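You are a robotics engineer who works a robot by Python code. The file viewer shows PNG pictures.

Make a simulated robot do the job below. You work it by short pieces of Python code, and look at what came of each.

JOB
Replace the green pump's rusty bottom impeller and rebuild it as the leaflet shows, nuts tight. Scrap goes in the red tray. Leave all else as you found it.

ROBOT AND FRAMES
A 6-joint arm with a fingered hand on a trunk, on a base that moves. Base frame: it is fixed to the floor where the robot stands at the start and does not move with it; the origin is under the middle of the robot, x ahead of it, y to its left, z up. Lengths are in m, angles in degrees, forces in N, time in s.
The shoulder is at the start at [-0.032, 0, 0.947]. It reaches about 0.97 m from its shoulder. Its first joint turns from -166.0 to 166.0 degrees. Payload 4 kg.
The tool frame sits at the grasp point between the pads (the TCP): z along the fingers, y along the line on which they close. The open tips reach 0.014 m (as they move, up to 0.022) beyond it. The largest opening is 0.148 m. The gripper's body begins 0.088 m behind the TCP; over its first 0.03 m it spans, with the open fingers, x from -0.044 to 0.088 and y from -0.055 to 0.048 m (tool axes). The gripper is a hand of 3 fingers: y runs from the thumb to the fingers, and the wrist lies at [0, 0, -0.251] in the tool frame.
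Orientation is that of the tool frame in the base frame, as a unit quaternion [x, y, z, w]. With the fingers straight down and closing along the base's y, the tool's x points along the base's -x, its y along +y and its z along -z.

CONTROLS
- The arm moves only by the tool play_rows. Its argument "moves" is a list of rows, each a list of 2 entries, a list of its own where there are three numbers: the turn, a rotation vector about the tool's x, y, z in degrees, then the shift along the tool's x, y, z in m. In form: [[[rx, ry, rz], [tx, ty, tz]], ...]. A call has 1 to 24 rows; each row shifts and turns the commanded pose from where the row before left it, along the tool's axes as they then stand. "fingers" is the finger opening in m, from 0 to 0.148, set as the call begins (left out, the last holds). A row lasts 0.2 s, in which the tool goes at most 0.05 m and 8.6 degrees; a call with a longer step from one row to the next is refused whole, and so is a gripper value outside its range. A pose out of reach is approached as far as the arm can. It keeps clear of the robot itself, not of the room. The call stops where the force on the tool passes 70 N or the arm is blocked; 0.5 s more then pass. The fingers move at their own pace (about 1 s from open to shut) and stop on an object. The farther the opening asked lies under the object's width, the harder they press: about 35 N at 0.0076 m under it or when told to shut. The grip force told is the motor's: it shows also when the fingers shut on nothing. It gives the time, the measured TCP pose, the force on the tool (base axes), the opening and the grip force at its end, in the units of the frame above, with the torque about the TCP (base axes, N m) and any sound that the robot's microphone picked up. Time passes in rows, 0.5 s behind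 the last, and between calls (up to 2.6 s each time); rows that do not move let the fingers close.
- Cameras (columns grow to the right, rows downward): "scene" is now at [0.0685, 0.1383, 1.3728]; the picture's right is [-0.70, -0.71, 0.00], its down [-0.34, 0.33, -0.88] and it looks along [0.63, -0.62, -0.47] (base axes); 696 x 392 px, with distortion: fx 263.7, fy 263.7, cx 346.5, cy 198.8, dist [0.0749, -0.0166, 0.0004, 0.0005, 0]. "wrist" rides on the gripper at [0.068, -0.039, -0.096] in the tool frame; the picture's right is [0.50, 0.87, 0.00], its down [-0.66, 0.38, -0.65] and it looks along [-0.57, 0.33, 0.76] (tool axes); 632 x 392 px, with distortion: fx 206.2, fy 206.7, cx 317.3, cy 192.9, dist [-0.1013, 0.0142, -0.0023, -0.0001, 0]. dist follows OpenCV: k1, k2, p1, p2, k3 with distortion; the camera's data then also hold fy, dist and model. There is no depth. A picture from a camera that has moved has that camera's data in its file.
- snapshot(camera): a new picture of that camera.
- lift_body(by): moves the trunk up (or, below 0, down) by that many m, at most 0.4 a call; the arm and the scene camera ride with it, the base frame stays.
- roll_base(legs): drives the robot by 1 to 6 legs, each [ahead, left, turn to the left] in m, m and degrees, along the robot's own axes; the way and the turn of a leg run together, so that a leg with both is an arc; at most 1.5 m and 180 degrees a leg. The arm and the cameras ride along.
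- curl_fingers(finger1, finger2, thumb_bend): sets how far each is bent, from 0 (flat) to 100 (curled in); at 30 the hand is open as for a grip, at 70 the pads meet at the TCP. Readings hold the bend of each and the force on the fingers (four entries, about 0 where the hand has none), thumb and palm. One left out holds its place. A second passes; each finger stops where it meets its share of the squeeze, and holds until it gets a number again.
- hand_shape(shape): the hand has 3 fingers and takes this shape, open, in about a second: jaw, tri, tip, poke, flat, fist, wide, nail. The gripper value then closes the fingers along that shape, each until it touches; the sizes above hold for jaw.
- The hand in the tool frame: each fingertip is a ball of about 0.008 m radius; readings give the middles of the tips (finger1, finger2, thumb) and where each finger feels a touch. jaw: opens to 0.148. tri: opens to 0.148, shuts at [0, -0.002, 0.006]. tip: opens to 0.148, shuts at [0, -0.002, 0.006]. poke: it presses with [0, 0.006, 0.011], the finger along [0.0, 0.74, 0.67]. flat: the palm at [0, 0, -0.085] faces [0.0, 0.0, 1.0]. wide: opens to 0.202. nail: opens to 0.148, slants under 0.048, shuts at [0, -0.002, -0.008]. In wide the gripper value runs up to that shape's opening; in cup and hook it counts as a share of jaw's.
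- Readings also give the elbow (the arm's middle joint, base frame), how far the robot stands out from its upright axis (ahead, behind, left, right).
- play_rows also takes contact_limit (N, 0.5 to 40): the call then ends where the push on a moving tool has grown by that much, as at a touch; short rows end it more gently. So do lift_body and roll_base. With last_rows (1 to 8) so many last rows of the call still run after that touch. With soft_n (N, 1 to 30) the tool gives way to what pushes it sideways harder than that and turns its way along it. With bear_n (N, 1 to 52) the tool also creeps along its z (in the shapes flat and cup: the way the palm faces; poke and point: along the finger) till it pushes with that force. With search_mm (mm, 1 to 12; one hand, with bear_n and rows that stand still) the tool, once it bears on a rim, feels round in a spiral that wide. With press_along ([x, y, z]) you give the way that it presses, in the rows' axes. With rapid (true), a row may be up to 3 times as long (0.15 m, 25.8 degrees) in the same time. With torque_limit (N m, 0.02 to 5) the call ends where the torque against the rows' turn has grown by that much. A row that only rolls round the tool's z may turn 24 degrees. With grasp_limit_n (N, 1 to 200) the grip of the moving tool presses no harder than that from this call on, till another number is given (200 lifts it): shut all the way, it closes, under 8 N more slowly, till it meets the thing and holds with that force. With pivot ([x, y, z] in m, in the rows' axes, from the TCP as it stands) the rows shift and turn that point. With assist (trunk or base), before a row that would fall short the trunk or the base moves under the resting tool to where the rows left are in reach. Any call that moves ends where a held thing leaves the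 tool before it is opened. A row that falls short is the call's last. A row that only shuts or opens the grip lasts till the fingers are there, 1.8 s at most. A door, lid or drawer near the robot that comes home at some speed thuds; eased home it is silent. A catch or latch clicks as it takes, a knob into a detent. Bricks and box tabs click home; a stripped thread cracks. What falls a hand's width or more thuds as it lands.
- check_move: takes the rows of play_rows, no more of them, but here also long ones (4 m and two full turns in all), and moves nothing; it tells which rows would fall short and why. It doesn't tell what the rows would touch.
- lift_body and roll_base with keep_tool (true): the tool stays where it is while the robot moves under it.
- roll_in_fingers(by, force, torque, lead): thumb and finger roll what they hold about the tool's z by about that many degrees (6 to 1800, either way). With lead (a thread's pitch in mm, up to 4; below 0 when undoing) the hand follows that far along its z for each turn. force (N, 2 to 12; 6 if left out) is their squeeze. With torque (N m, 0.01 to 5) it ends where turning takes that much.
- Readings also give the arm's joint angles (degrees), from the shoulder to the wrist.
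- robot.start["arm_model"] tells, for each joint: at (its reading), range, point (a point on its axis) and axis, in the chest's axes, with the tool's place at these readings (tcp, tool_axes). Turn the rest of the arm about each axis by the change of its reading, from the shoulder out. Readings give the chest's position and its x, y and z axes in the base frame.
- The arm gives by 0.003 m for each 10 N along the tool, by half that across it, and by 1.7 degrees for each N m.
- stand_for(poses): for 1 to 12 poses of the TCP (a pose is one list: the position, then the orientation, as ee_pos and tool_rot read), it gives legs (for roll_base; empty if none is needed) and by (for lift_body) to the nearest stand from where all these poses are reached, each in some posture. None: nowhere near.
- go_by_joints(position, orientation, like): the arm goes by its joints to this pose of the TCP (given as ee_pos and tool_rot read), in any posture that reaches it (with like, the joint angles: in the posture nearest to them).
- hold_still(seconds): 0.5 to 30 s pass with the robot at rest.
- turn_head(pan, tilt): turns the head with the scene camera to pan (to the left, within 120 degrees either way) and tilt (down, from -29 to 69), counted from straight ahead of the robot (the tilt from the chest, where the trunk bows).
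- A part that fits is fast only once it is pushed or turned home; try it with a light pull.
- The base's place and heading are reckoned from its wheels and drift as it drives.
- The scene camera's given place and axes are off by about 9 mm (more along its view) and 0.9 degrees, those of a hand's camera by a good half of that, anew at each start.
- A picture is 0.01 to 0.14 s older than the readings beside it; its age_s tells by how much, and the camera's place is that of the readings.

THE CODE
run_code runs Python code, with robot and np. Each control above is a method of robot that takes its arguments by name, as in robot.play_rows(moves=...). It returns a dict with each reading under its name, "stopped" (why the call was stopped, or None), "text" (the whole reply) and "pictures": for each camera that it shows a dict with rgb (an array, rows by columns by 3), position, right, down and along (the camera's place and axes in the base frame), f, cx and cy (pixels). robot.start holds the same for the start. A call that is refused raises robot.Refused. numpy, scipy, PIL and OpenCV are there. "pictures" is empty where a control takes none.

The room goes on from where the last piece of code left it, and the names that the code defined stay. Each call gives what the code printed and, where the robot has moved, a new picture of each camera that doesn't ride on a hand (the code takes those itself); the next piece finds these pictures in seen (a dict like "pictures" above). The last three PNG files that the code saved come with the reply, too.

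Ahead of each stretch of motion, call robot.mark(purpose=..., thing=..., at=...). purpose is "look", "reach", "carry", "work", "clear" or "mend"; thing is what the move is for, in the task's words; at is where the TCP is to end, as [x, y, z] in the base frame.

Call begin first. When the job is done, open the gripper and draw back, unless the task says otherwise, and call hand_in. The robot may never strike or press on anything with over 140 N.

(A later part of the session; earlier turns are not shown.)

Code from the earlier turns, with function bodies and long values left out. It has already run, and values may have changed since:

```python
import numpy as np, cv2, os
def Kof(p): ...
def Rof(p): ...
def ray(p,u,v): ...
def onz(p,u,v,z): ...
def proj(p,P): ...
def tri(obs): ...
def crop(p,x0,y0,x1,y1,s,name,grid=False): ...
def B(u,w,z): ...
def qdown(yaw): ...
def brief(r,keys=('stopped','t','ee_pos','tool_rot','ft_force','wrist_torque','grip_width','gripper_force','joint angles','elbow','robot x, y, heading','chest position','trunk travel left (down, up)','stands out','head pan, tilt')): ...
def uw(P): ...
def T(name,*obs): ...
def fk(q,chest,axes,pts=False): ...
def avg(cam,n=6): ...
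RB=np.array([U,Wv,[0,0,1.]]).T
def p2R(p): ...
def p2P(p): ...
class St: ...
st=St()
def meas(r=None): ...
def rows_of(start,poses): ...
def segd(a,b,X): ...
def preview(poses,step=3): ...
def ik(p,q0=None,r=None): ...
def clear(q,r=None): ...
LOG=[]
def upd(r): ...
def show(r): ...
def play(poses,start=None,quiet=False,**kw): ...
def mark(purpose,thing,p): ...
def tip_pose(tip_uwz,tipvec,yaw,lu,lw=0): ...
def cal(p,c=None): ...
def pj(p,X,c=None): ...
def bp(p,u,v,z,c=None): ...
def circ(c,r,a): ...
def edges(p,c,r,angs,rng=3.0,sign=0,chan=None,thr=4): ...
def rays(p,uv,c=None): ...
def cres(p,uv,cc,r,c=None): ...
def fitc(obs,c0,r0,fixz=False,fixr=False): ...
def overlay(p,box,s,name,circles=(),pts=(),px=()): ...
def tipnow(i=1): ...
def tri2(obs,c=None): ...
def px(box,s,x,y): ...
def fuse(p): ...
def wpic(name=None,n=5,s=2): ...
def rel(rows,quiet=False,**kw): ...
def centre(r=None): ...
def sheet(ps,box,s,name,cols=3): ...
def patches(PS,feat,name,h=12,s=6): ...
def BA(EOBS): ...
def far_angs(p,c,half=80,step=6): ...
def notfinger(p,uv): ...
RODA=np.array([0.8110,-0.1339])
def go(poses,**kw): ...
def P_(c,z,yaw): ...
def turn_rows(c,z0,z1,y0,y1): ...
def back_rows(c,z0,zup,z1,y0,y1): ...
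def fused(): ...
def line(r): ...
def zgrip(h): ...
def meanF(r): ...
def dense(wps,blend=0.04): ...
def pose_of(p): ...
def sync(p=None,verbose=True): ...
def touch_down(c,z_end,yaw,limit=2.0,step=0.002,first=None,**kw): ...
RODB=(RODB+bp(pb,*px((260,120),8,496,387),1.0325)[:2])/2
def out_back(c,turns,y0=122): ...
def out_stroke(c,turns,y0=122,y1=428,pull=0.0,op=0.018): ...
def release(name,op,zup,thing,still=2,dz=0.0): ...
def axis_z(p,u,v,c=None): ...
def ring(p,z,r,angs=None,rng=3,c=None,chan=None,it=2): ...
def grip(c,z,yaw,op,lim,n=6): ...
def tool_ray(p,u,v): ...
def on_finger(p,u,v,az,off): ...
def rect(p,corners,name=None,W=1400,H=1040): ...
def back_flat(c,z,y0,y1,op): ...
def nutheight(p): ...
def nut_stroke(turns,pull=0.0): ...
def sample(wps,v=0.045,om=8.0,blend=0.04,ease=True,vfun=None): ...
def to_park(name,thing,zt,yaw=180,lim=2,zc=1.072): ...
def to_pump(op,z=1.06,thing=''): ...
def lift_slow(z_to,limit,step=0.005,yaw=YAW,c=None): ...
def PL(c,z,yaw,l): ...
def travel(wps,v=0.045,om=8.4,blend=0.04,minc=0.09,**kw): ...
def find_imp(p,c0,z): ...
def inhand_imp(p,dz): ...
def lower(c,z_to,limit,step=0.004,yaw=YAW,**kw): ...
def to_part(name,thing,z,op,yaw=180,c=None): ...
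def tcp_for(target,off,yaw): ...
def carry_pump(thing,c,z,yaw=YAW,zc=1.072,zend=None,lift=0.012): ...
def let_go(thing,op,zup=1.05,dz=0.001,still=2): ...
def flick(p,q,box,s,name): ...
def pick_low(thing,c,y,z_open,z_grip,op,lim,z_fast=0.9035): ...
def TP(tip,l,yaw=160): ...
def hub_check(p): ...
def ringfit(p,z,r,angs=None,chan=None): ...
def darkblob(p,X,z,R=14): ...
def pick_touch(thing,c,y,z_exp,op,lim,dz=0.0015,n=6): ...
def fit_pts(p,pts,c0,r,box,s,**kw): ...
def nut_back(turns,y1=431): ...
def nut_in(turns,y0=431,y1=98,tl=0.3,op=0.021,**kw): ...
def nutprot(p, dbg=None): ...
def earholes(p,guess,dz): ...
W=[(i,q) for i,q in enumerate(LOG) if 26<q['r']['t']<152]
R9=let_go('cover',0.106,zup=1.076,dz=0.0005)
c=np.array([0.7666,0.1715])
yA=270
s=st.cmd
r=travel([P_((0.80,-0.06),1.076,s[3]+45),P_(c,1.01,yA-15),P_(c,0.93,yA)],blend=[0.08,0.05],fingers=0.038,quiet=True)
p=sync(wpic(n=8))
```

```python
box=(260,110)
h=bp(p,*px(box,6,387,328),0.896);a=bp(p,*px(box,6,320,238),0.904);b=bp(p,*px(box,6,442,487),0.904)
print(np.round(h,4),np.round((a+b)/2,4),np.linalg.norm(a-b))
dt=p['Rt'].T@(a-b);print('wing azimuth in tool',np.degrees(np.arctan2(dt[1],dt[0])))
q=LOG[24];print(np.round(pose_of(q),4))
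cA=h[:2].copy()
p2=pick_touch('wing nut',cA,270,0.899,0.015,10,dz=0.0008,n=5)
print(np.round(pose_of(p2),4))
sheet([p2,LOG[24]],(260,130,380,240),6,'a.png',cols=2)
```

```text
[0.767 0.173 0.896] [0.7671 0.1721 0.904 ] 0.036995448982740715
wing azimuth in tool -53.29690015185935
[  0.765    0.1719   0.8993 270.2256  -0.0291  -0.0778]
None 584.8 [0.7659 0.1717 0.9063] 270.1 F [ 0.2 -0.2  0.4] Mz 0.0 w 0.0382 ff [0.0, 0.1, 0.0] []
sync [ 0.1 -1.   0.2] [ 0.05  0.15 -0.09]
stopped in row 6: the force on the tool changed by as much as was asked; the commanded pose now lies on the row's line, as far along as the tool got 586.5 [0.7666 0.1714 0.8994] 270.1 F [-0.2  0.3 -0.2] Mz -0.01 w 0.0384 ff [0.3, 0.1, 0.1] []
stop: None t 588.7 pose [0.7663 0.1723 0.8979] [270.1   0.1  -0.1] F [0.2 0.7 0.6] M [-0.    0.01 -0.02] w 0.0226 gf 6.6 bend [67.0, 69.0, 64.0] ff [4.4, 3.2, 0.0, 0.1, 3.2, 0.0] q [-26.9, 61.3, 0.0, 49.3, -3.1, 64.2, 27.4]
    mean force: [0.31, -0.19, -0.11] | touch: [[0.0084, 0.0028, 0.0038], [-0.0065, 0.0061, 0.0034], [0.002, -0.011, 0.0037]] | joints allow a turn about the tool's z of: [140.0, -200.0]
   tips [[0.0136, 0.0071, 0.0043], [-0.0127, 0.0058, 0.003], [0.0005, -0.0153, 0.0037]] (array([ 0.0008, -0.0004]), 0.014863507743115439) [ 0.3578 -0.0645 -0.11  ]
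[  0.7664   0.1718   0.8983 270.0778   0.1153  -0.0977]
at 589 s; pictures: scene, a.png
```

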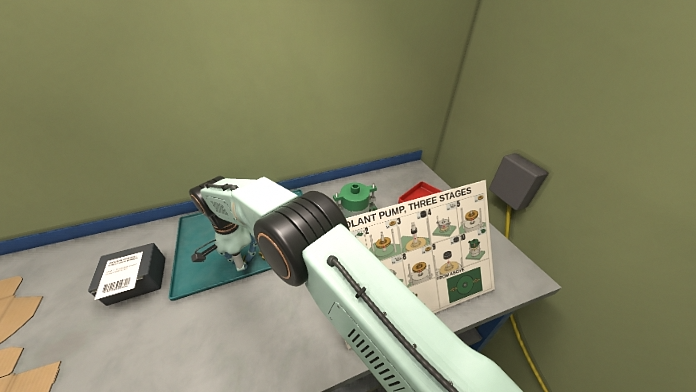

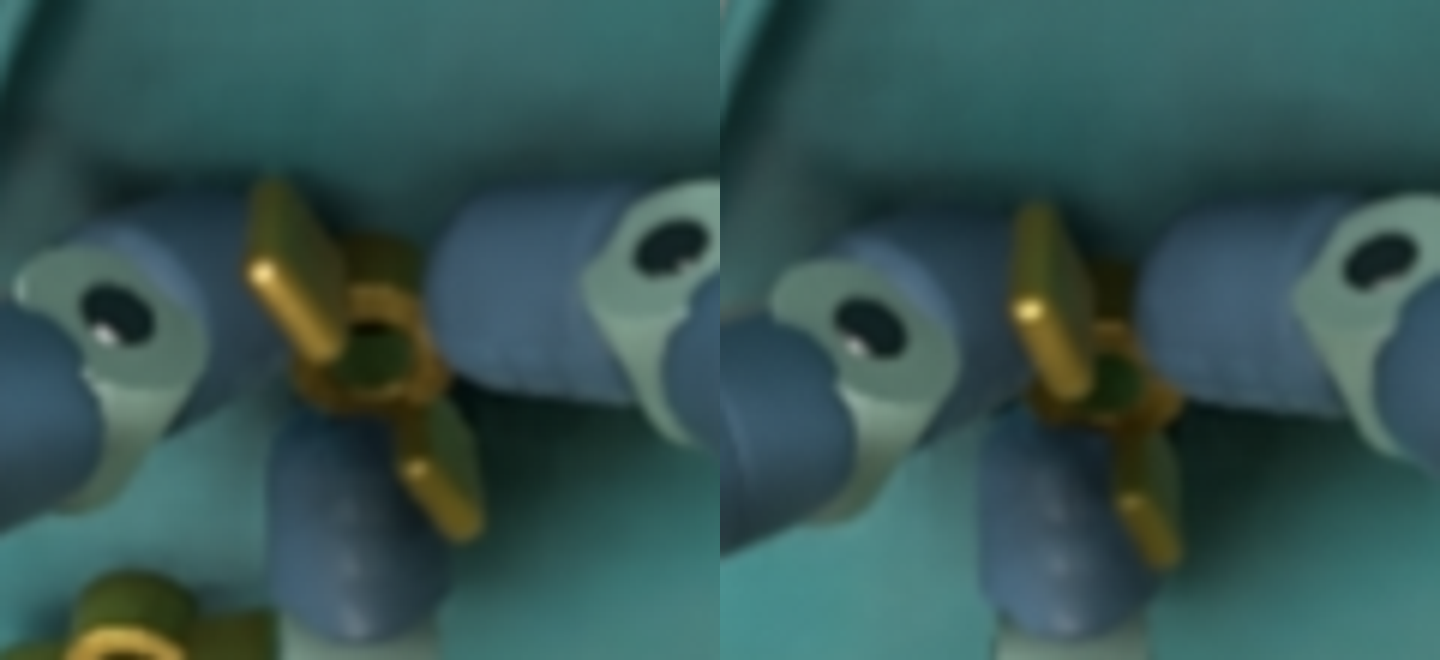

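```python
box=(260,130)
def toolpt(p,uv,z):
    o,d=tool_ray(p,*uv);return o+d*(z-o[2])/d[2]
for nm,q,uv in [('now',p2,px(box,6,370,350)),('LOG24',LOG[24],px(box,6,388,378)),('LOG22',LOG[22],px(box,6,388,380)),('LOG35',LOG[35],px(box,6,375,388))]:
    print(nm,[np.round(toolpt(q,uv,z)*1000,1) for z in (0.001,0.002,0.003,0.004,0.005)])
# hub top height from the two views
X,e=tri2([(p,*px((260,110),6,387,328)),(p2,*px(box,6,370,350))]);print(X,e)
ps=[wpic(n=10)];crop(ps[0],280,140,365,235,10,'a.png')
```

```text
now [array([ 4.3, -3. ,  1. ]), array([ 3.6, -2.5,  2. ]), array([ 2.9, -2.1,  3. ]), array([ 2.2, -1.7,  4. ]), array([ 1.5, -1.2,  5. ])]
LOG24 [array([2.1, 0.4, 1. ]), array([1.4, 0.8, 2. ]), array([0.7, 1.3, 3. ]), array([-0. ,  1.8,  4. ]), array([-0.7,  2.2,  5. ])]
LOG22 [array([1.9, 0.5, 1. ]), array([1.2, 1. , 2. ]), array([0.5, 1.4, 3. ]), array([-0.2,  1.9,  4. ]), array([-1. ,  2.4,  5. ])]
LOG35 [array([ 0.4, -0.1,  1. ]), array([-0.3,  0.4,  2. ]), array([-1.1,  0.9,  3. ]), array([-1.8,  1.3,  4. ]), array([-2.5,  1.8,  5. ])]
[0.7725 0.1631 0.8781] [0.0008, 0.0008]
at 589 s; pictures: a.png
```

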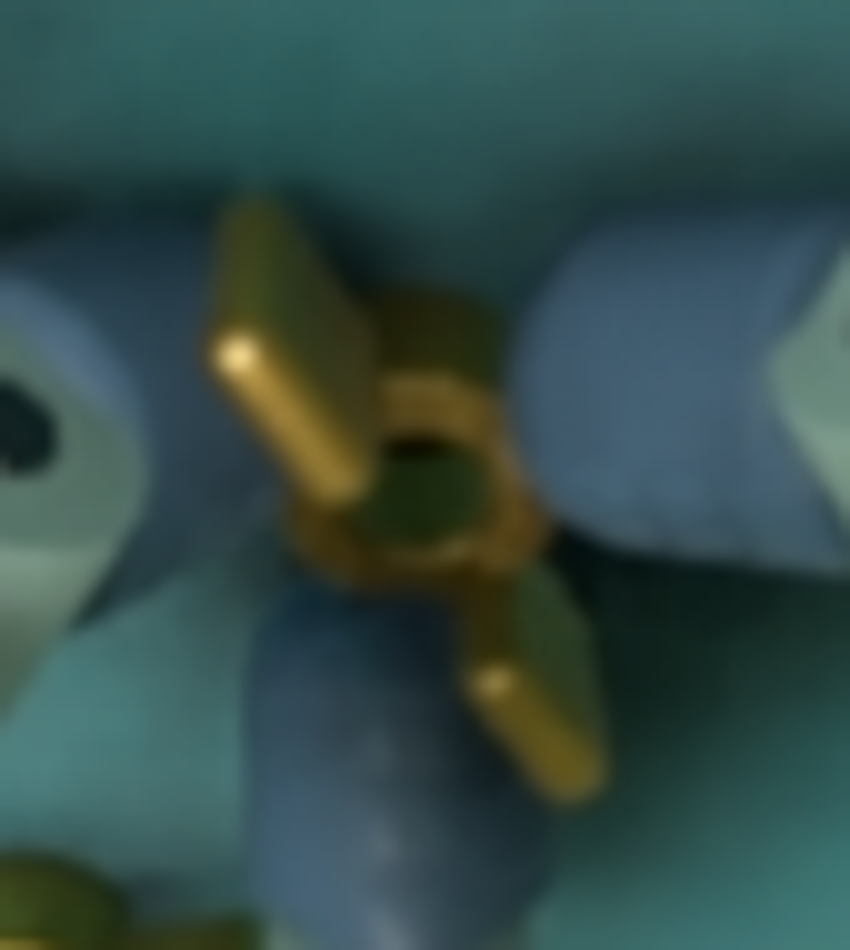

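```python
q=ps[0];box=(280,140)
h=bp(q,*px(box,10,418,485),0.8955);a=bp(q,*px(box,10,232,350),0.904);b=bp(q,*px(box,10,578,790),0.904)
dt=q['Rt'].T@(a-b);az=np.degrees(np.arctan2(dt[1],dt[0]));print(np.round(h,4),np.round((a+b)/2,4),np.linalg.norm(a-b),az,np.round(q['P'],4))
sync(q);s=st.cmd.copy()
cA=(h[:2]+(a+b)[:2]/2)/2;yA=270-(az+60)
print(cA,yA)
mark('mend','wing nut',P_(cA,0.8975,yA))
r=go([P_(s[:2],0.8992,270),P_((s[:2]+cA)/2,0.8992,(270+yA)/2),P_(cA,0.8992,yA)],fingers=0.030,quiet=True);line(r)
p1=sync(wpic(n=8))
crop(p1,270,130,375,240,8,'a.png')
print(st.r['fingertips'],centre())
```

```text
[0.7644 0.1748 0.8955] [0.7648 0.1743 0.904 ] 0.03830220847913 -60.98084017479663 [0.7664 0.1718 0.8983]
sync [-0.5 -1.1 -0.3] [ 0.08  0.12 -0.1 ]
[0.7646 0.1746] 270.98084017479664
None 589.8 [0.7642 0.176  0.8999] 271.1 F [ 0.2 -0.2 -0.1] Mz -0.01 w 0.0301 ff [0.0, 0.0, 0.0] []
sync [0.6 1.3 0.6] [ 0.03 -0.07  0.09]
[[0.0175, 0.0103, 0.0052], [-0.0168, 0.0085, 0.0044], [0.0002, -0.0213, 0.0047]] (array([ 0.0009, -0.0011]), 0.02016267050628437)
at 590 s; pictures: scene, a.png
```

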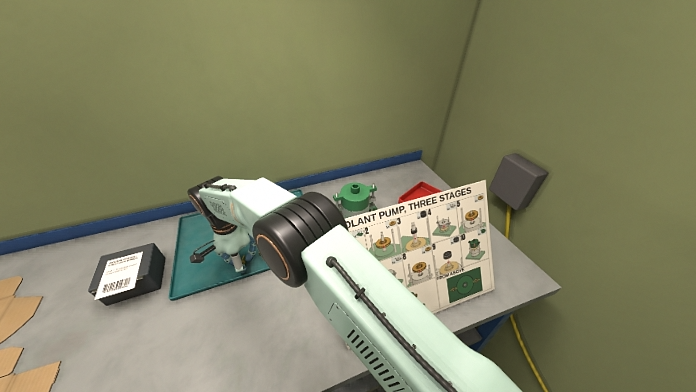

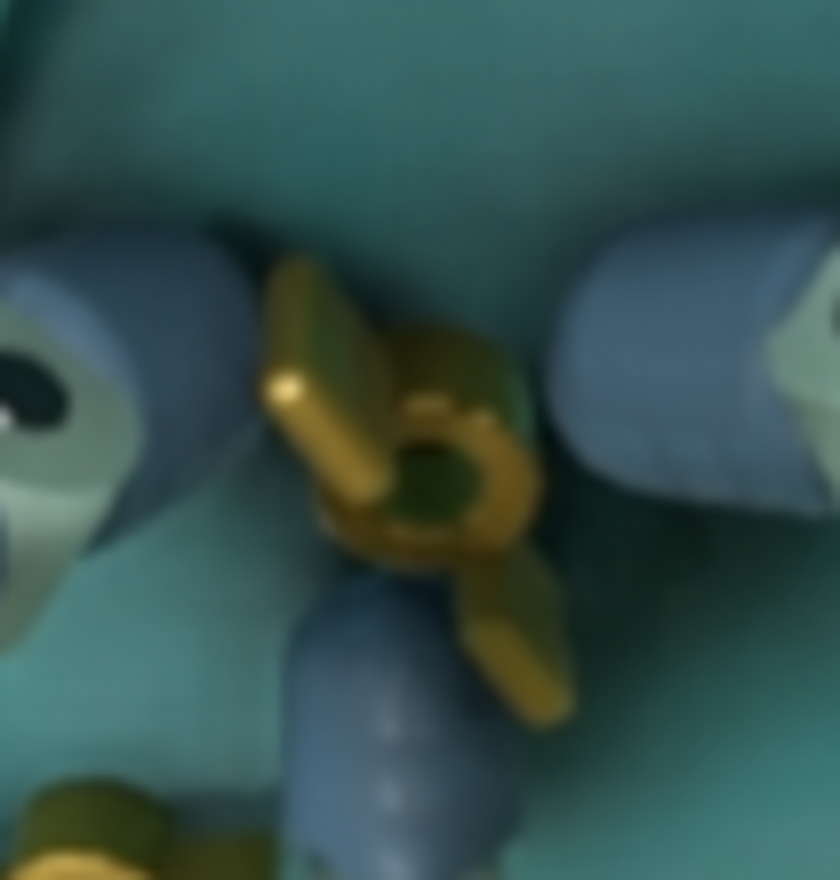

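```python
uv=px((270,130),8,430,483);print([np.round(toolpt(p1,uv,z)*1000,1) for z in (0.003,0.004,0.005)],np.round(bp(p1,*uv,0.8955),4),np.round(st.cmd,4))
h=bp(p1,*uv,0.8955)
cA=tcp_for(h[:2],np.array([0.0008,0.0005]),271);print(cA)
r=grip(cA,0.8972,271,0.015,10,n=5)
p2=wpic(n=8);print(np.round(pose_of(p2),4))
sheet([p2,LOG[24]],(260,130,380,240),6,'a.png',cols=2)
```

```text
[array([ 2.2, -0.2,  3. ]), array([1.5, 0.2, 4. ]), array([0.8, 0.7, 5. ])] [0.7655 0.1772 0.8955] [  0.7651   0.1759   0.8998 271.0065  -0.0661   0.094 ]
[0.765  0.1764]
stop: None t 590.9 pose [0.7638 0.1762 0.8973] [270.9  -0.1   0.1] F [-0.2  0.9  0.1] M [ 0.02 -0.02  0.06] w 0.0187 gf 9.4 bend [67.0, 68.0, 65.0] ff [9.3, 6.7, 0.0, 0.0, 6.2, 0.0] q [-27.2, 61.5, 0.0, 48.8, -2.8, 64.5, 26.6]
    mean force: [0.18, -0.07, 1.78] | touch: [[0.0087, 0.0044, 0.0054], [-0.0076, 0.0043, 0.0041], [0.0012, -0.0092, 0.0035]] | joints allow a turn about the tool's z of: [140.0, -200.0]
   tips [[0.0129, 0.0073, 0.0052], [-0.0129, 0.0063, 0.0039], [0.0001, -0.0135, 0.0041]] (array([0.0002, 0.0008]), 0.01425646614615643) [0.1931 0.0001 1.78  ]
[  0.7649   0.176    0.8986 270.9447  -0.0721   0.0707]
at 591 s; pictures: scene, a.png
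```

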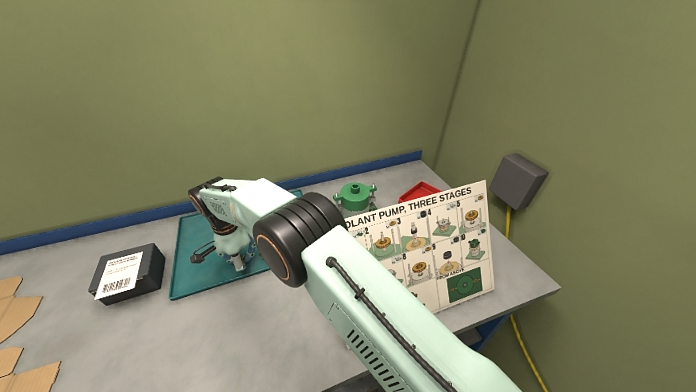

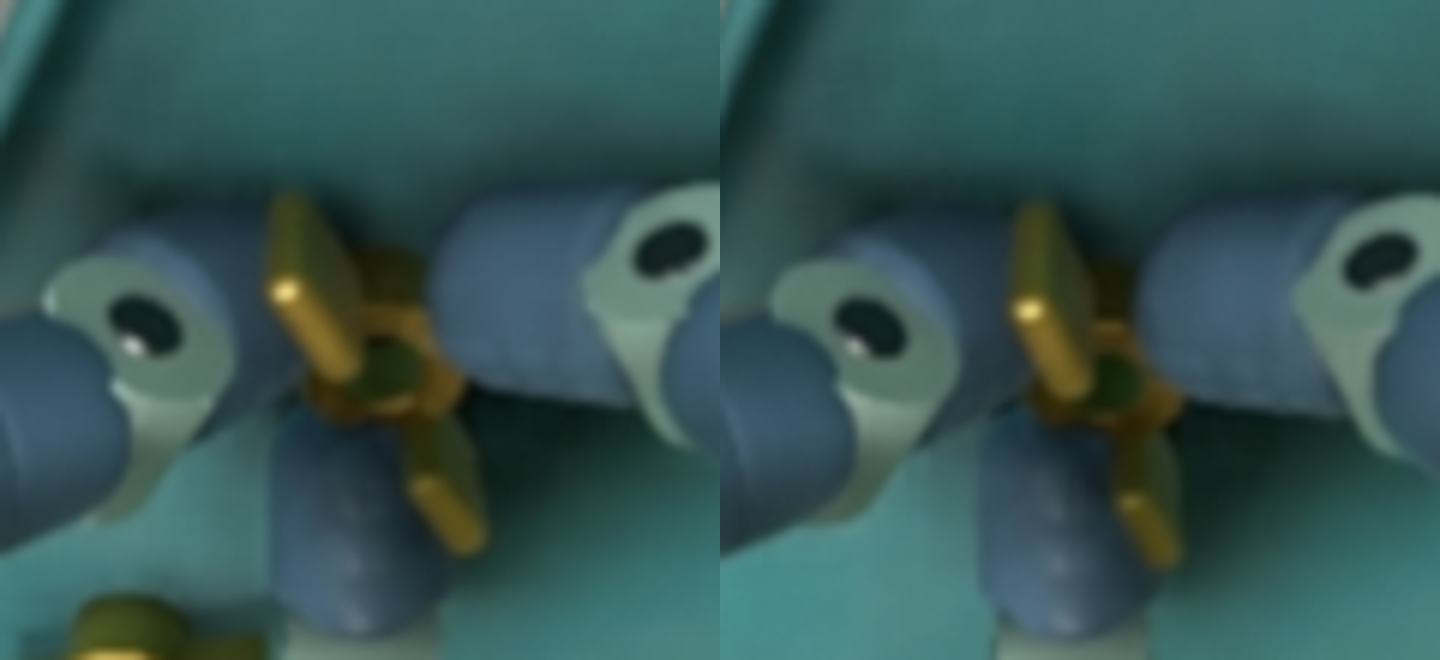

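```python
print(np.round(bp(R9,*px((200,30),3.3,131,437),1.0325),4),np.round(bp(R9,*px((200,30),3.3,672,424),1.0325),4),RODA,RODB)
off=toolpt(p2,px((260,130),6,386,365),0.003);print(off)
cT=tcp_for(RODA,off,435);print(cT)
s=st.cmd.copy()
mark('carry','wing nut',P_(cT,1.037,435))
r=travel([P_(s[:2],s[2]+0.03,s[3]+4),P_((0.785,0.07),1.05,s[3]+70),P_(cT+[0,0.02],1.075,425),P_(cT,1.07,433),P_(cT,1.054,435)],v=0.04,om=8.5,blend=[0.012,0.06,0.01,0.005],quiet=True);line(r)
p=sync(wpic(n=10));print(np.round(st.cmd,4),centre(),st.r['joint angles'])
sheet([p,LOG[22]],(260,130,380,240),6,'a.png',cols=2)
```

```text
[ 0.8112 -0.1347  1.0325] [ 0.8137 -0.2565  1.0325] [ 0.811  -0.1339] [ 0.8124 -0.2574]
[0.0021 0.0003 0.003 ]
[ 0.8118 -0.132 ]
None 595.9 [ 0.8098 -0.1319  1.0527] 434.7 F [ 0.5  1.1 -0.8] Mz -0.05 w 0.0185 ff [9.9, 8.1, 6.2] []
sync [-2.   0.6 -1.3] [-0.27 -0.13 -0.06]
[  0.8098  -0.1314   1.0527 434.7253  -0.1347  -0.0632] (array([0.0011, 0.0011]), 0.013945071027310053) [-0.5, 45.7, 0.0, 53.1, -0.1, 75.5, -164.9]
at 596 s; pictures: scene, a.png
```

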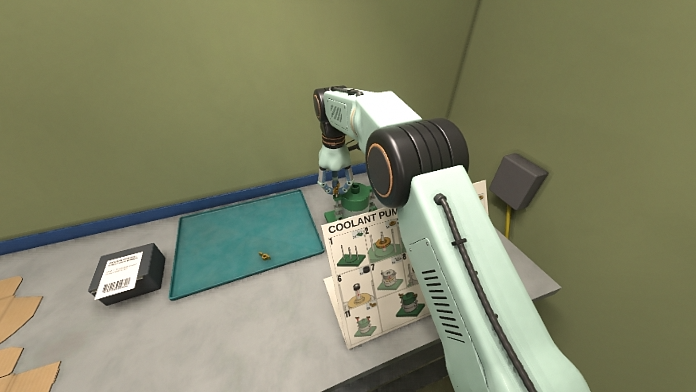

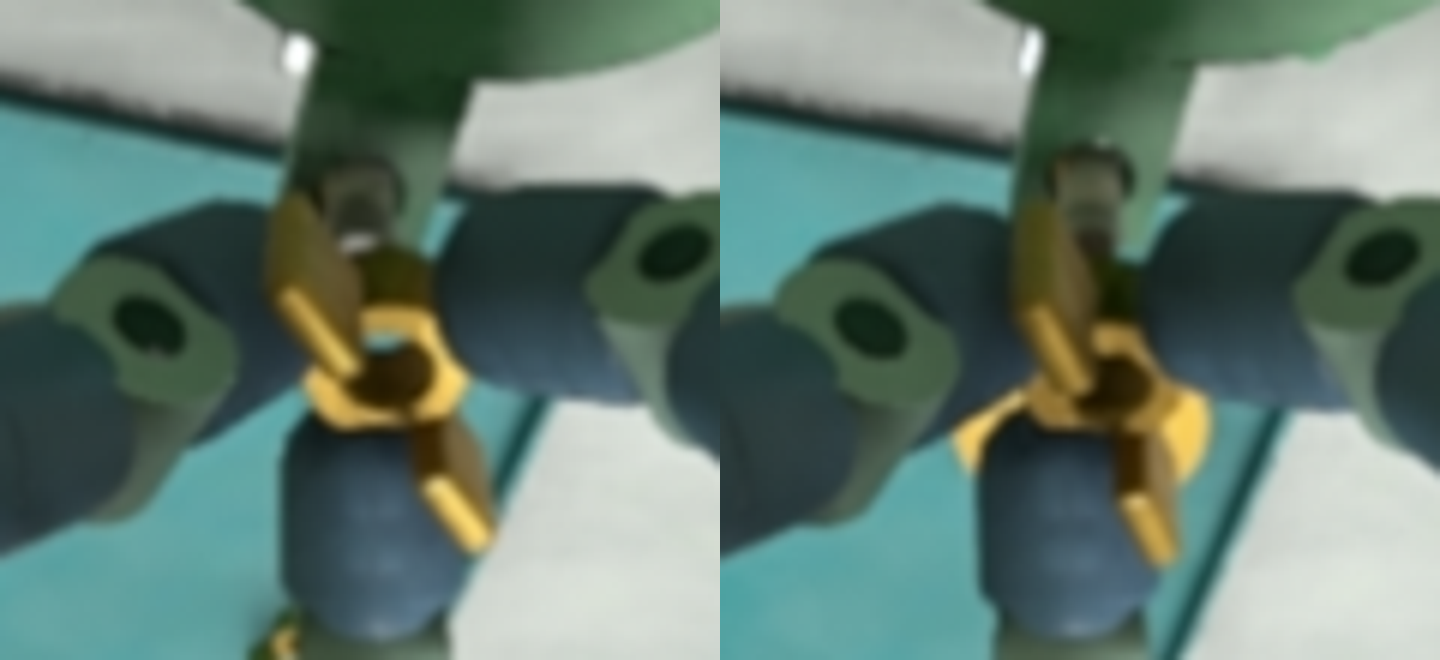

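```python
box=(260,130)
for nm,q,ear,hub in [('now',p,(357,190),(386,368)),('old',LOG[22],(370,177),(388,380))]:
    print(nm,'ear',np.round(bp(q,*px(box,6,*ear),1.018),4),'hub',[np.round(bp(q,*px(box,6,*hub),q['P'][2]-dz),4) for dz in (0.002,0.003,0.004)],np.round(q['P'],4))
print('tip edge',np.round(bp(p,*px(box,6,356,235),1.0325),4))
crop(p,295,145,345,205,16,'a.png')
```

```text
now ear [ 0.8117 -0.133   1.018 ] hub [array([ 0.8091, -0.1338,  1.0507]), array([ 0.8089, -0.133 ,  1.0497]), array([ 0.8086, -0.1322,  1.0487])] [ 0.8098 -0.1314  1.0527]
old ear [ 0.8113 -0.134   1.018 ] hub [array([ 0.81  , -0.1345,  1.0567]), array([ 0.8098, -0.1337,  1.0557]), array([ 0.8095, -0.1328,  1.0547])] [ 0.8113 -0.1336  1.0587]
tip edge [ 0.8127 -0.1363  1.0325]
at 596 s; pictures: a.png
```

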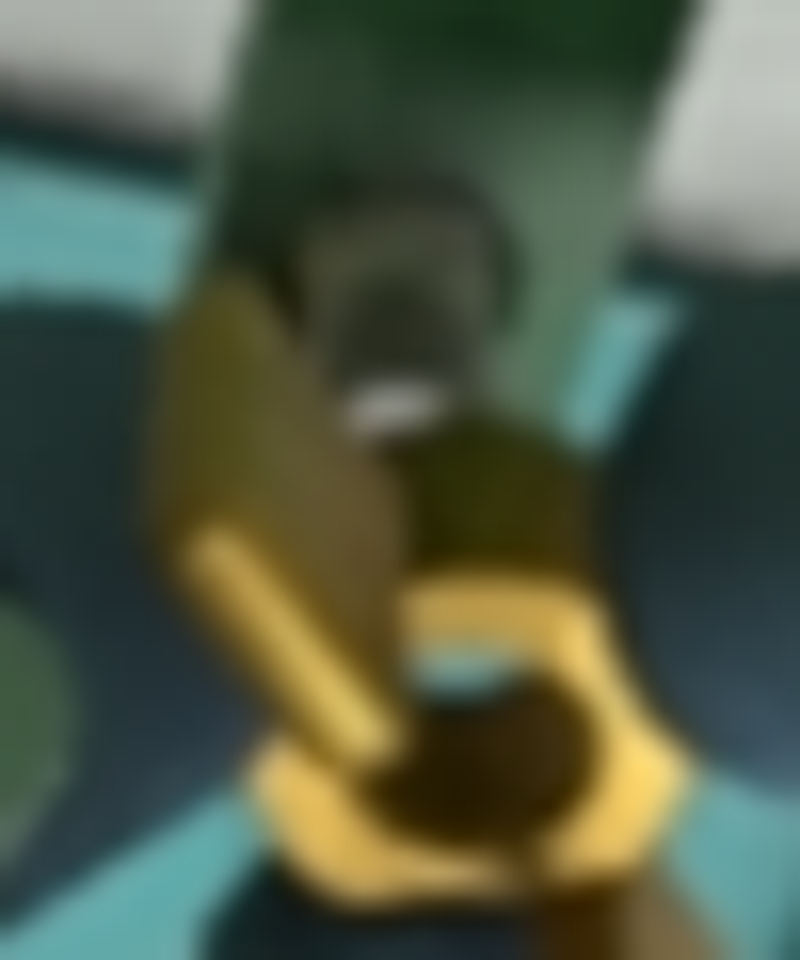

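```python
cT=np.array([0.8125,-0.1320])
r=go([P_(cT-[0.001,0],1.052,435),P_(cT,1.051,435)]+[P_(cT,z,435) for z in np.arange(1.049,1.0325,-0.002)],contact_limit=2.5);
p=wpic(n=8);print(np.round(pose_of(p),4),centre())
sheet([p,LOG[20]],(260,130,380,240),6,'a.png',cols=2)
```

```text
stop: stopped in row 11: the force on the tool changed by as much as was asked; the commanded pose now lies on the row's line, as far along as the tool got t 598.8 pose [ 0.8123 -0.1315  1.0363] [435.1  -0.2  -0.2] F [0.1 0.4 1.5] M [-0.   -0.02  0.02] w 0.0175 gf 10.1 bend [67.0, 68.0, 66.0] ff [10.0, 7.7, 0.1, 0.0, 6.3, 0.0] q [-0.4, 46.9, 0.0, 53.5, -0.1, 73.9, -165.4]
    touch: [[0.0091, 0.0044, 0.0037], [-0.007, 0.0058, 0.0046], [0.0011, -0.0086, 0.0049]] | joints allow a turn about the tool's z of: [330.0, 0.0] | stopped in row 11: the force on the tool changed by as much as was asked; the commanded pose now lies on the row's line, as far along as the tool got
[  0.8122  -0.1321   1.037  435.1408  -0.1318  -0.097 ] (array([0.0013, 0.0009]), 0.01413669564520334)
at 599 s; pictures: scene, a.png
```

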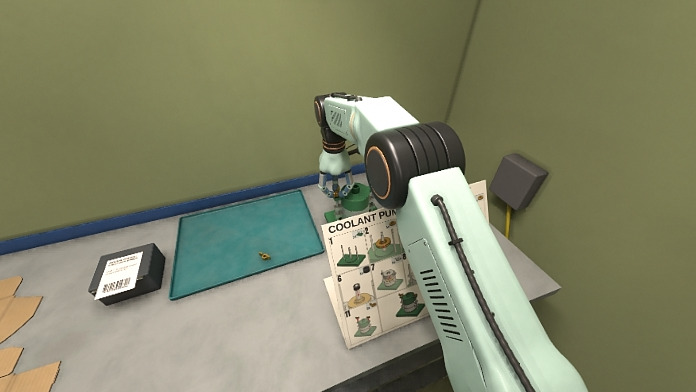

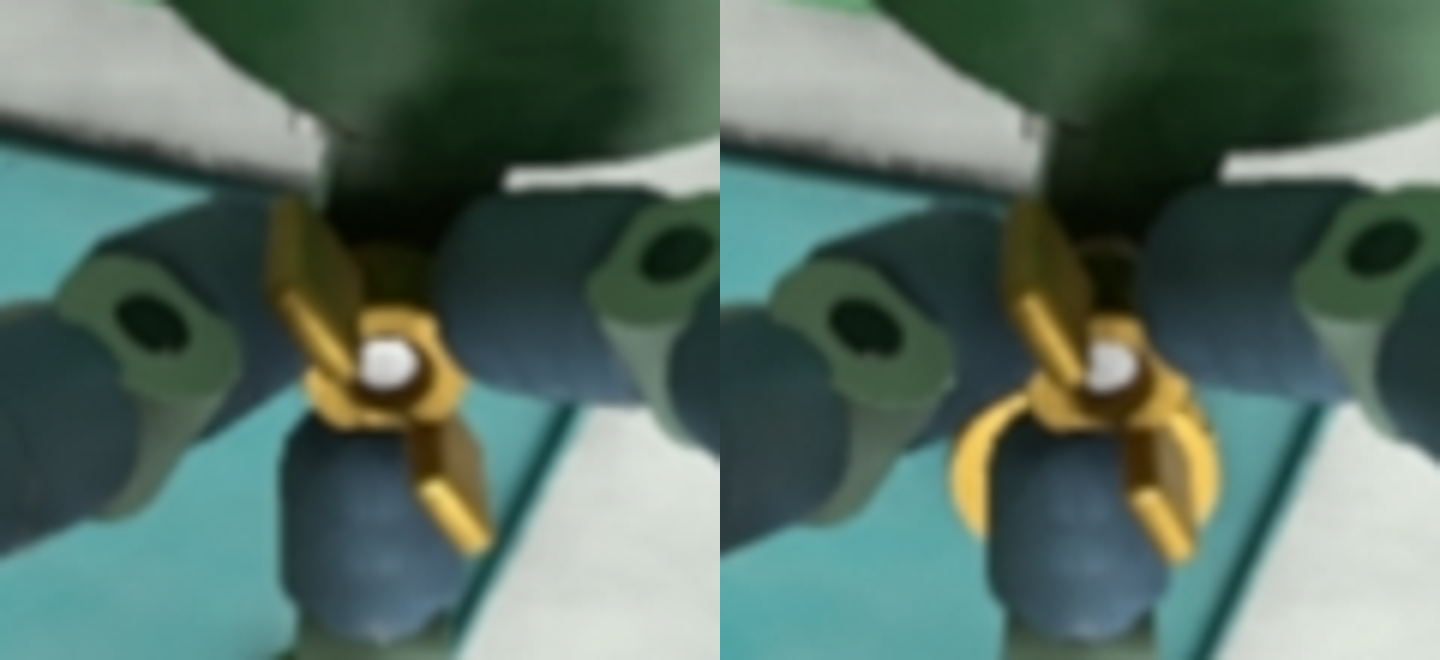

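```python
sync(p);s=st.cmd.copy();c=s[:2];z0=s[2]-0.0006
mark('work','wing nut',P_(RODA,1.0355,102))
rows=[P_(c,z0,435)]+turn_rows(c,z0,z0-0.0009,435,102)
try:
    r=go(rows,torque_limit=0.3,pivot=[0.0017,0.0004,0.0])
except robot.Refused as e:
    print('refused',e)
W1=wpic(n=8);print(np.round(pose_of(W1),4),centre())
sheet([W1,LOG[19]],(260,130,380,240),6,'a.png',cols=2)
```

```text
sync [-0.3 -0.1  4. ] [ 0.14 -0.13 -0.1 ]
stop: None t 602.4 pose [ 0.8105 -0.1325  1.0338] [101.9  -0.1   0.1] F [-3.9 -0.4  1.5] M [-0.05  0.01  0.01] w 0.0179 gf 10.4 bend [67.0, 68.0, 66.0] ff [11.0, 5.7, 0.0, 0.0, 7.7, 0.0] q [-0.5, 46.9, 0.0, 53.8, 0.0, 73.6, 168.0]
    touch: [[0.0094, 0.0053, 0.0044], [-0.0059, 0.0043, 0.004], [0.0042, -0.0107, 0.0034]] | joints allow a turn about the tool's z of: [0.0, -340.0]
[  0.811   -0.1316   1.0347 101.8171  -0.1672   0.0798] (array([0.0015, 0.001 ]), 0.014330539888356798)
at 602 s; pictures: scene, a.png
```

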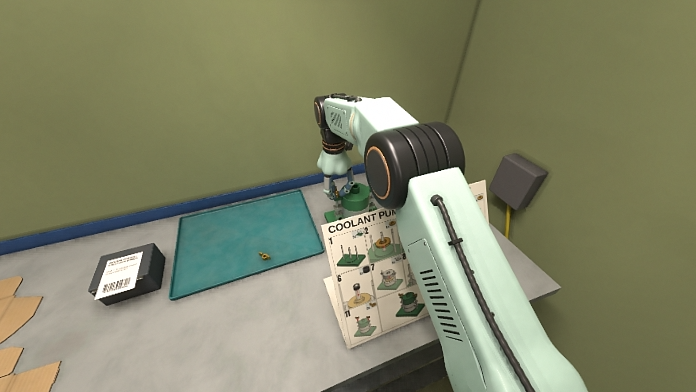

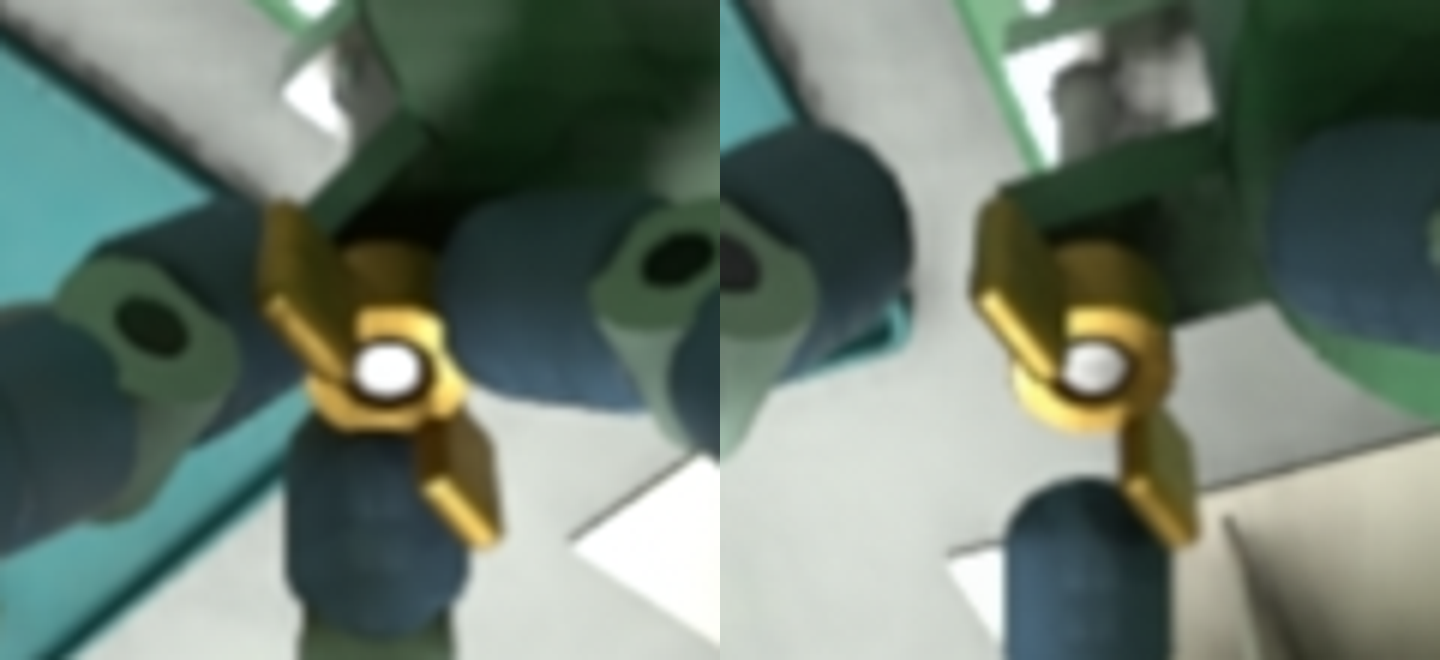

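```python
def in_back(c,turns,y1):
    s=st.cmd;r=go(back_rows(c,s[2],1.057+turns*0.001,1.0362,s[3],y1),fingers=0.040,quiet=True);line(r);return sync(wpic(n=6))
def in_stroke(c,y0,y1,tl=0.25,op=0.017,z=1.0354):
    r=go([P_(c,z,y0)]+turn_rows(c,z,z-0.0006,y0,y1),fingers=op,torque_limit=tl,quiet=True);line(r);return sync(wpic(n=6))
cR=np.array([0.8112,-0.1337])
sync(W1)
mark('work','wing nut',P_(cR,1.035,102))
W2=in_back(cR,2.4,405)
sheet([W1,W2],(260,130,380,240),6,'a.png',cols=2)
```

```text
sync [-1.2  0.5 -0.9] [-0.18 -0.17  0.08]
None 606.6 [ 0.814  -0.135   1.0358] 405.3 F [-0.6  0.3 -0.2] Mz -0.03 w 0.0393 ff [0.0, 0.0, 0.1] []
sync [ 2.6 -0.3 -0.4] [0.3  0.38 0.11]
at 607 s; pictures: scene, a.png
```

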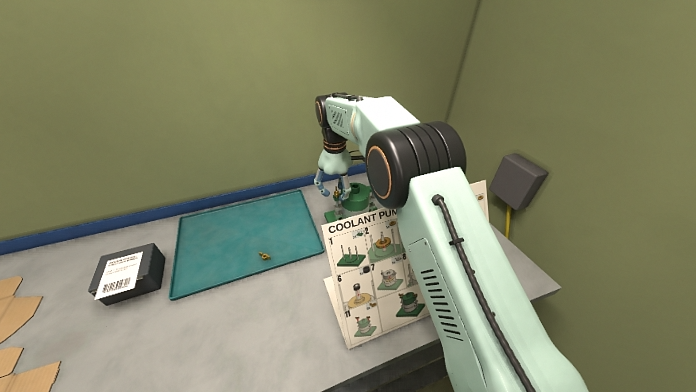

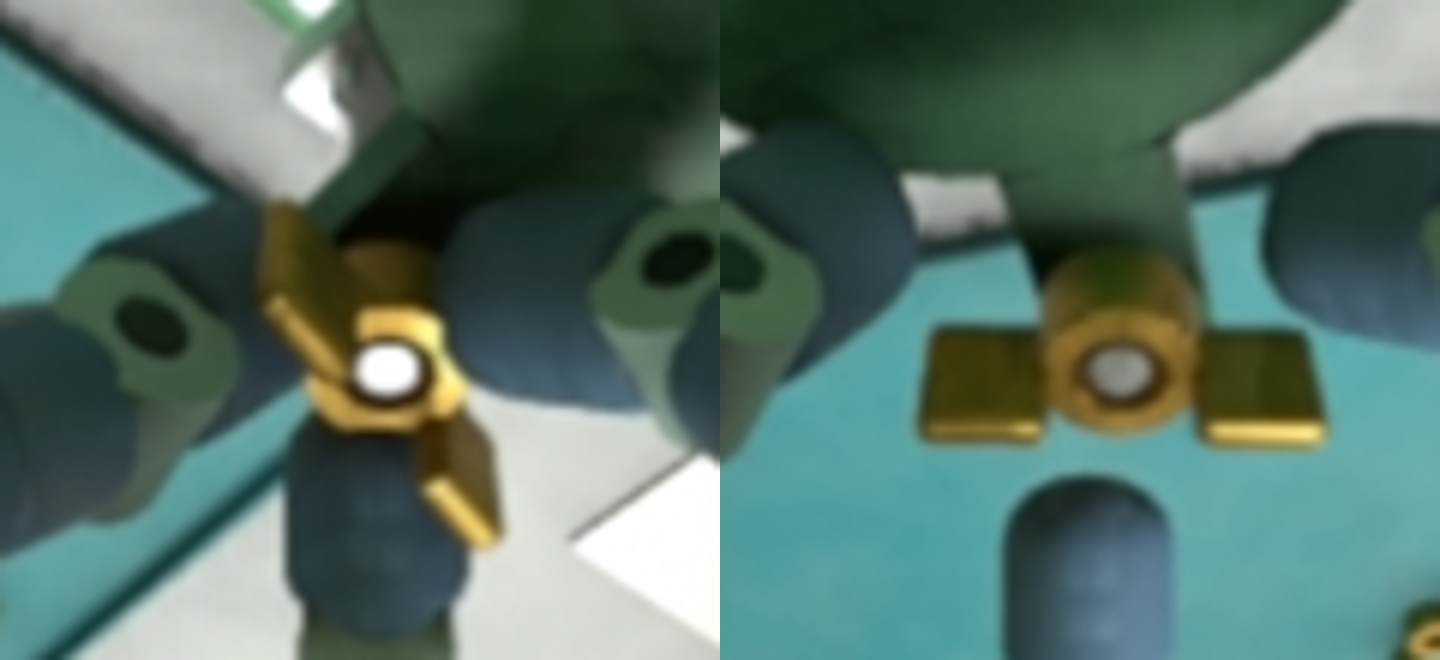

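```python
print(np.round(bp(W2,*px((260,130),6,398,371),1.0325),4))
W3=in_stroke(cR,405,102)
out=[W3]
if st.r['stopped'] is None:
    W4=in_back(cR,1.55,406);W5=in_stroke(cR,406,102);out+=[W4,W5]
sheet(out+[LOG[18],LOG[17],LOG[9]],(270,140,370,230),5,'a.png',cols=3)
```

```text
[ 0.8112 -0.134   1.0325]
None 610.1 [ 0.8114 -0.1346  1.0349] 101.8 F [ 2.9 -1.1  0.5] Mz 0.05 w 0.02 ff [7.1, 7.3, 4.8] []
sync [ 0.  -0.3  0.5] [-0.21  0.17 -0.07]
None 614.2 [ 0.8099 -0.1345  1.0361] 406.2 F [-0.5 -0.1 -0.4] Mz 0.01 w 0.0407 ff [0.0, 0.1, 0.1] []
sync [-1.   0.3  0.1] [ 0.15 -0.32  0.01]
None 617.7 [ 0.8106 -0.1361  1.0352] 101.6 F [-2.4 -2.3 -0.4] Mz 0.03 w 0.0166 ff [0.9, 4.4, 2.4] []
sync [-0.6 -1.9  0.6] [-0.34  0.15 -0.05]
at 618 s; pictures: scene, a.png
```

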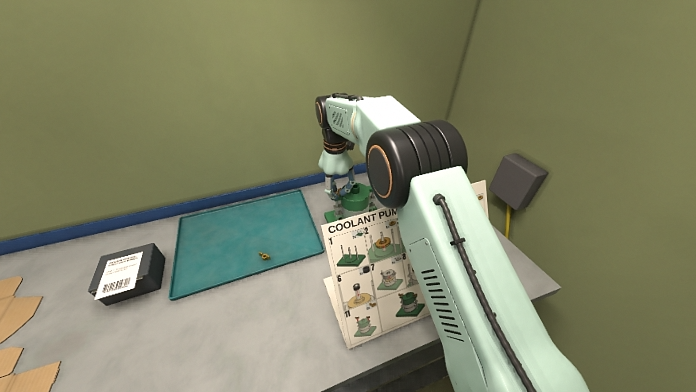

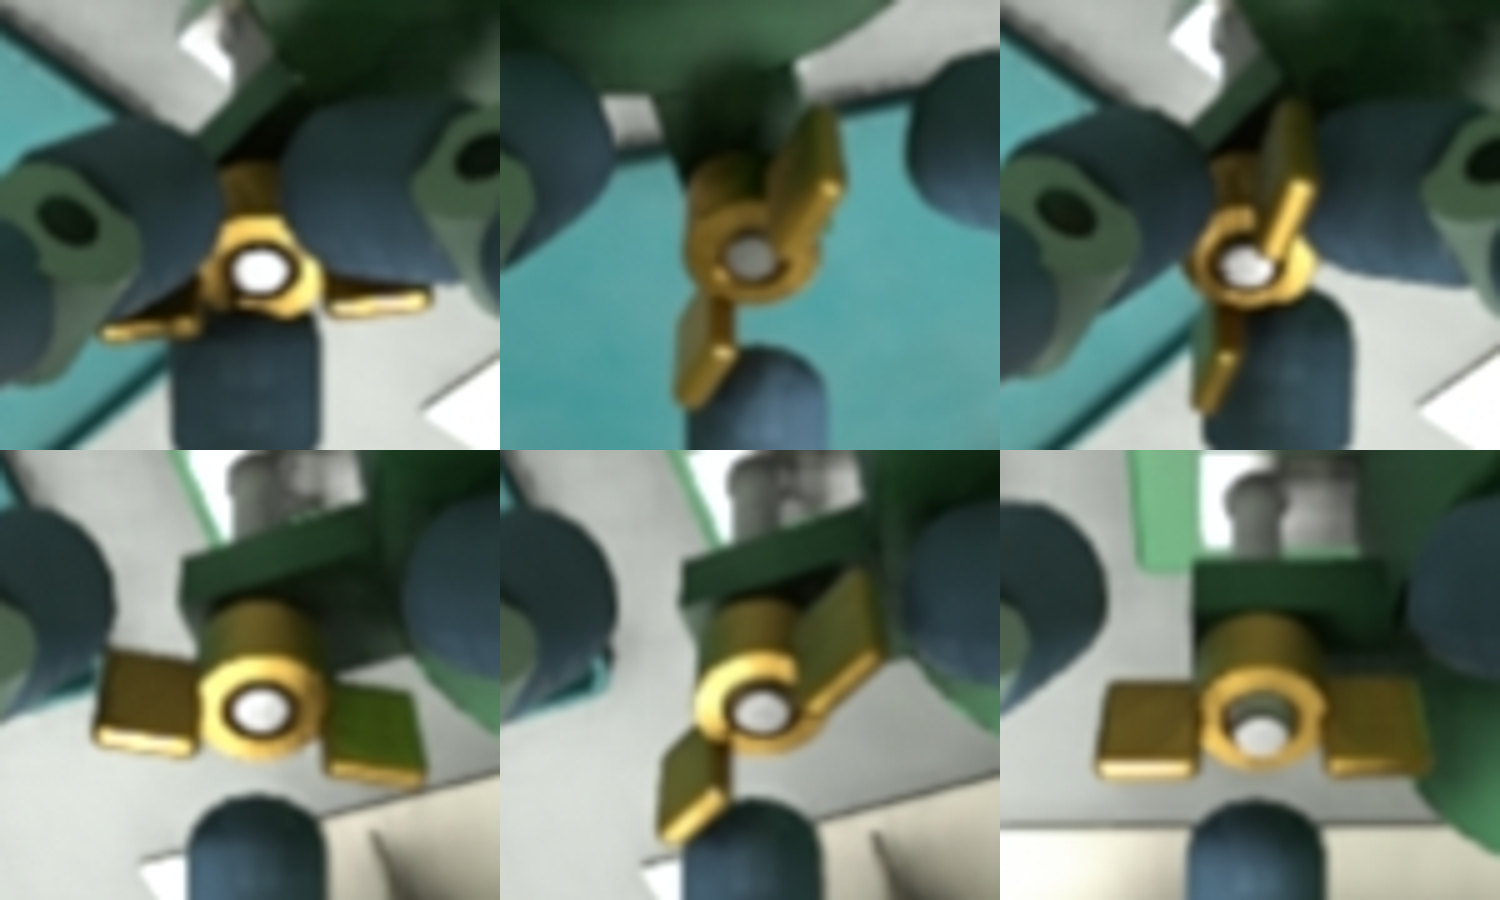

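```python
def wing_az(p,box,s,a,b,z):
    A=bp(p,*px(box,s,*a),z);B_=bp(p,*px(box,s,*b),z);dt=p['Rt'].T@(A-B_);az=np.degrees(np.arctan2(dt[1],dt[0]))
    return round(az,1),round((az+30)%60-30,1),round(np.linalg.norm(A-B_),4)
print(wing_az(W5,(270,140),5,(303,185),(205,405),1.0385),wing_az(W4,(270,140),5,(335,185),(187,398),1.0392),wing_az(W3,(270,140),5,(428,299),(103,334),1.039))
W6=in_back(cR,0.9,415)
sheet([W2,W4,W6,LOG[19],LOG[18],LOG[9]],(295,165,350,215),9.5,'a.png',cols=3)
```

```text
(np.float64(-12.3), np.float64(-12.3), np.float64(0.0361)) (np.float64(-3.4), np.float64(-3.4), np.float64(0.0371)) (np.float64(51.3), np.float64(-8.7), np.float64(0.0383))
None 621.8 [ 0.8104 -0.1336  1.0365] 415.2 F [-1.3 -0.1 -0.3] Mz -0.02 w 0.0412 ff [0.0, 0.1, 0.1] []
sync [-0.5  1.2  0.4] [ 0.25 -0.25  0.06]
at 622 s; pictures: scene, a.png
```

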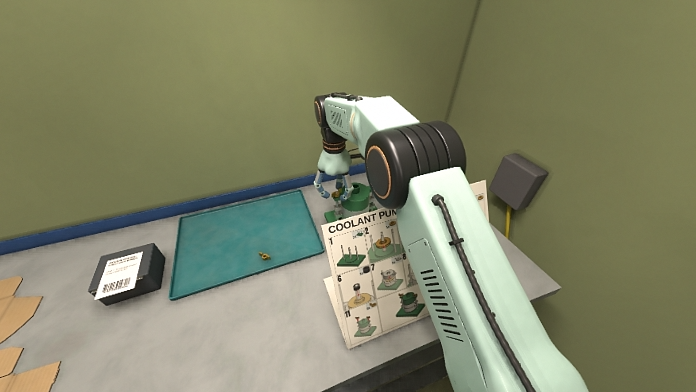

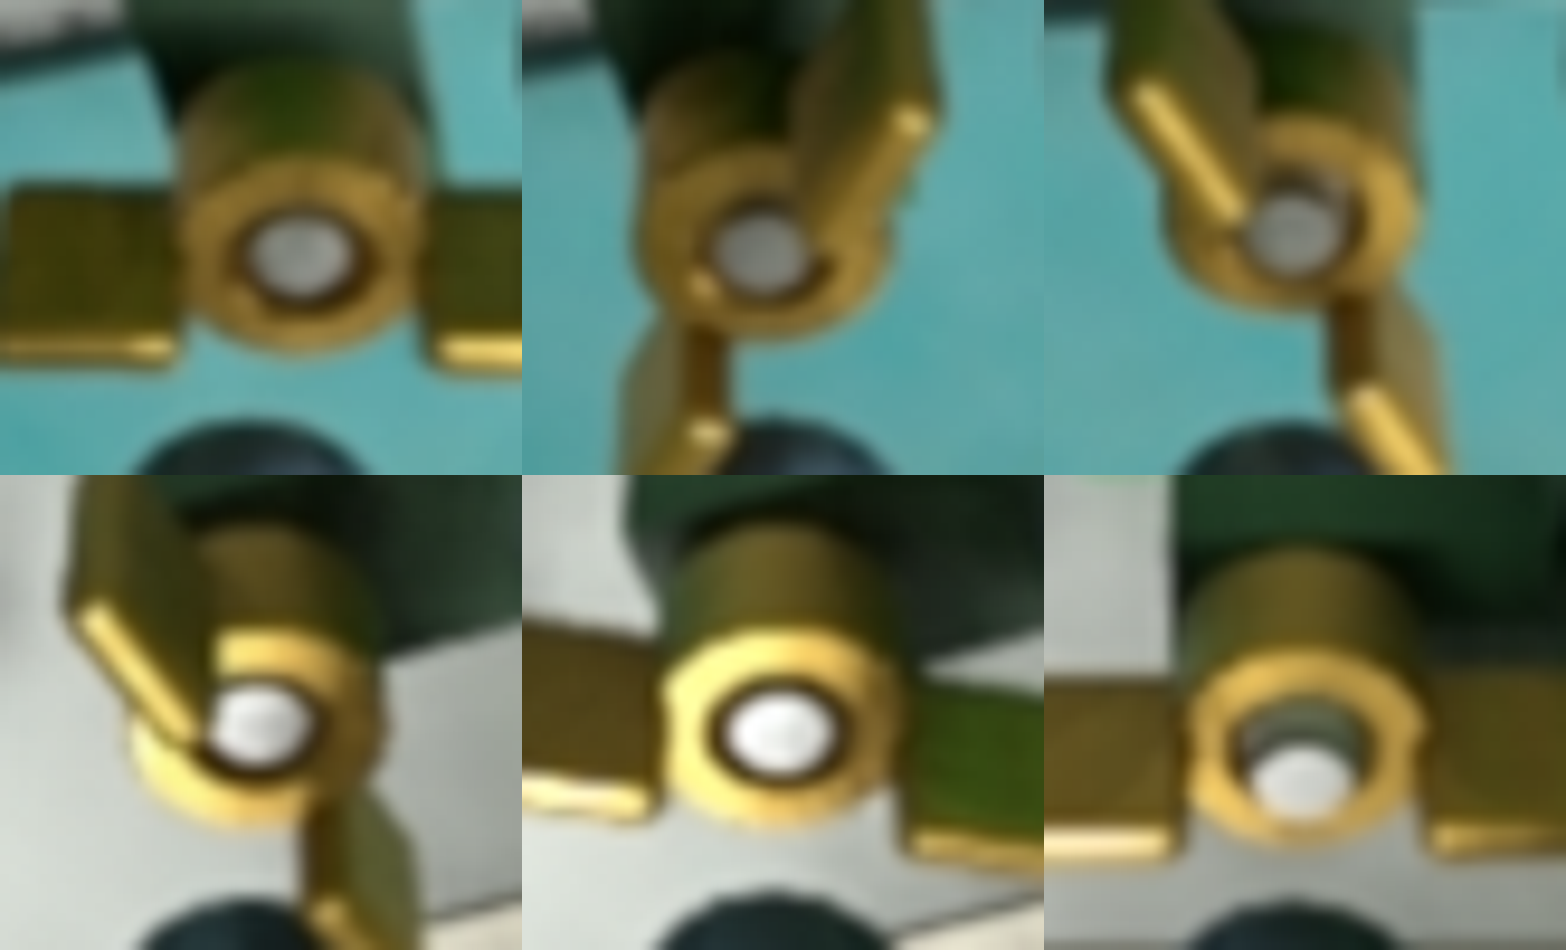

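```python
W7=in_stroke(cR,415,102,z=1.0349)
out=[W7]
if st.r['stopped'] is None:
    W8=in_back(cR,0.9,414);out+=[W8]
sheet(out+[LOG[9]],(280,150,365,230),6,'a.png',cols=3)
```

```text
None 625.2 [ 0.8102 -0.1328  1.0334] 101.9 F [-3.5  1.9 -0.4] Mz 0.06 w 0.0203 ff [7.6, 6.1, 5.8] []
sync [-0.9  1.7 -0.5] [-0.06 -0.08  0.03]
None 629.4 [ 0.8127 -0.136   1.0367] 413.9 F [-0.5 -0.1 -0.7] Mz 0.02 w 0.0407 ff [0.0, 0.1, 0.1] []
sync [ 1.6 -1.3  0.7] [-0.1  -0.01 -0.04]
at 629 s; pictures: scene, a.png
```

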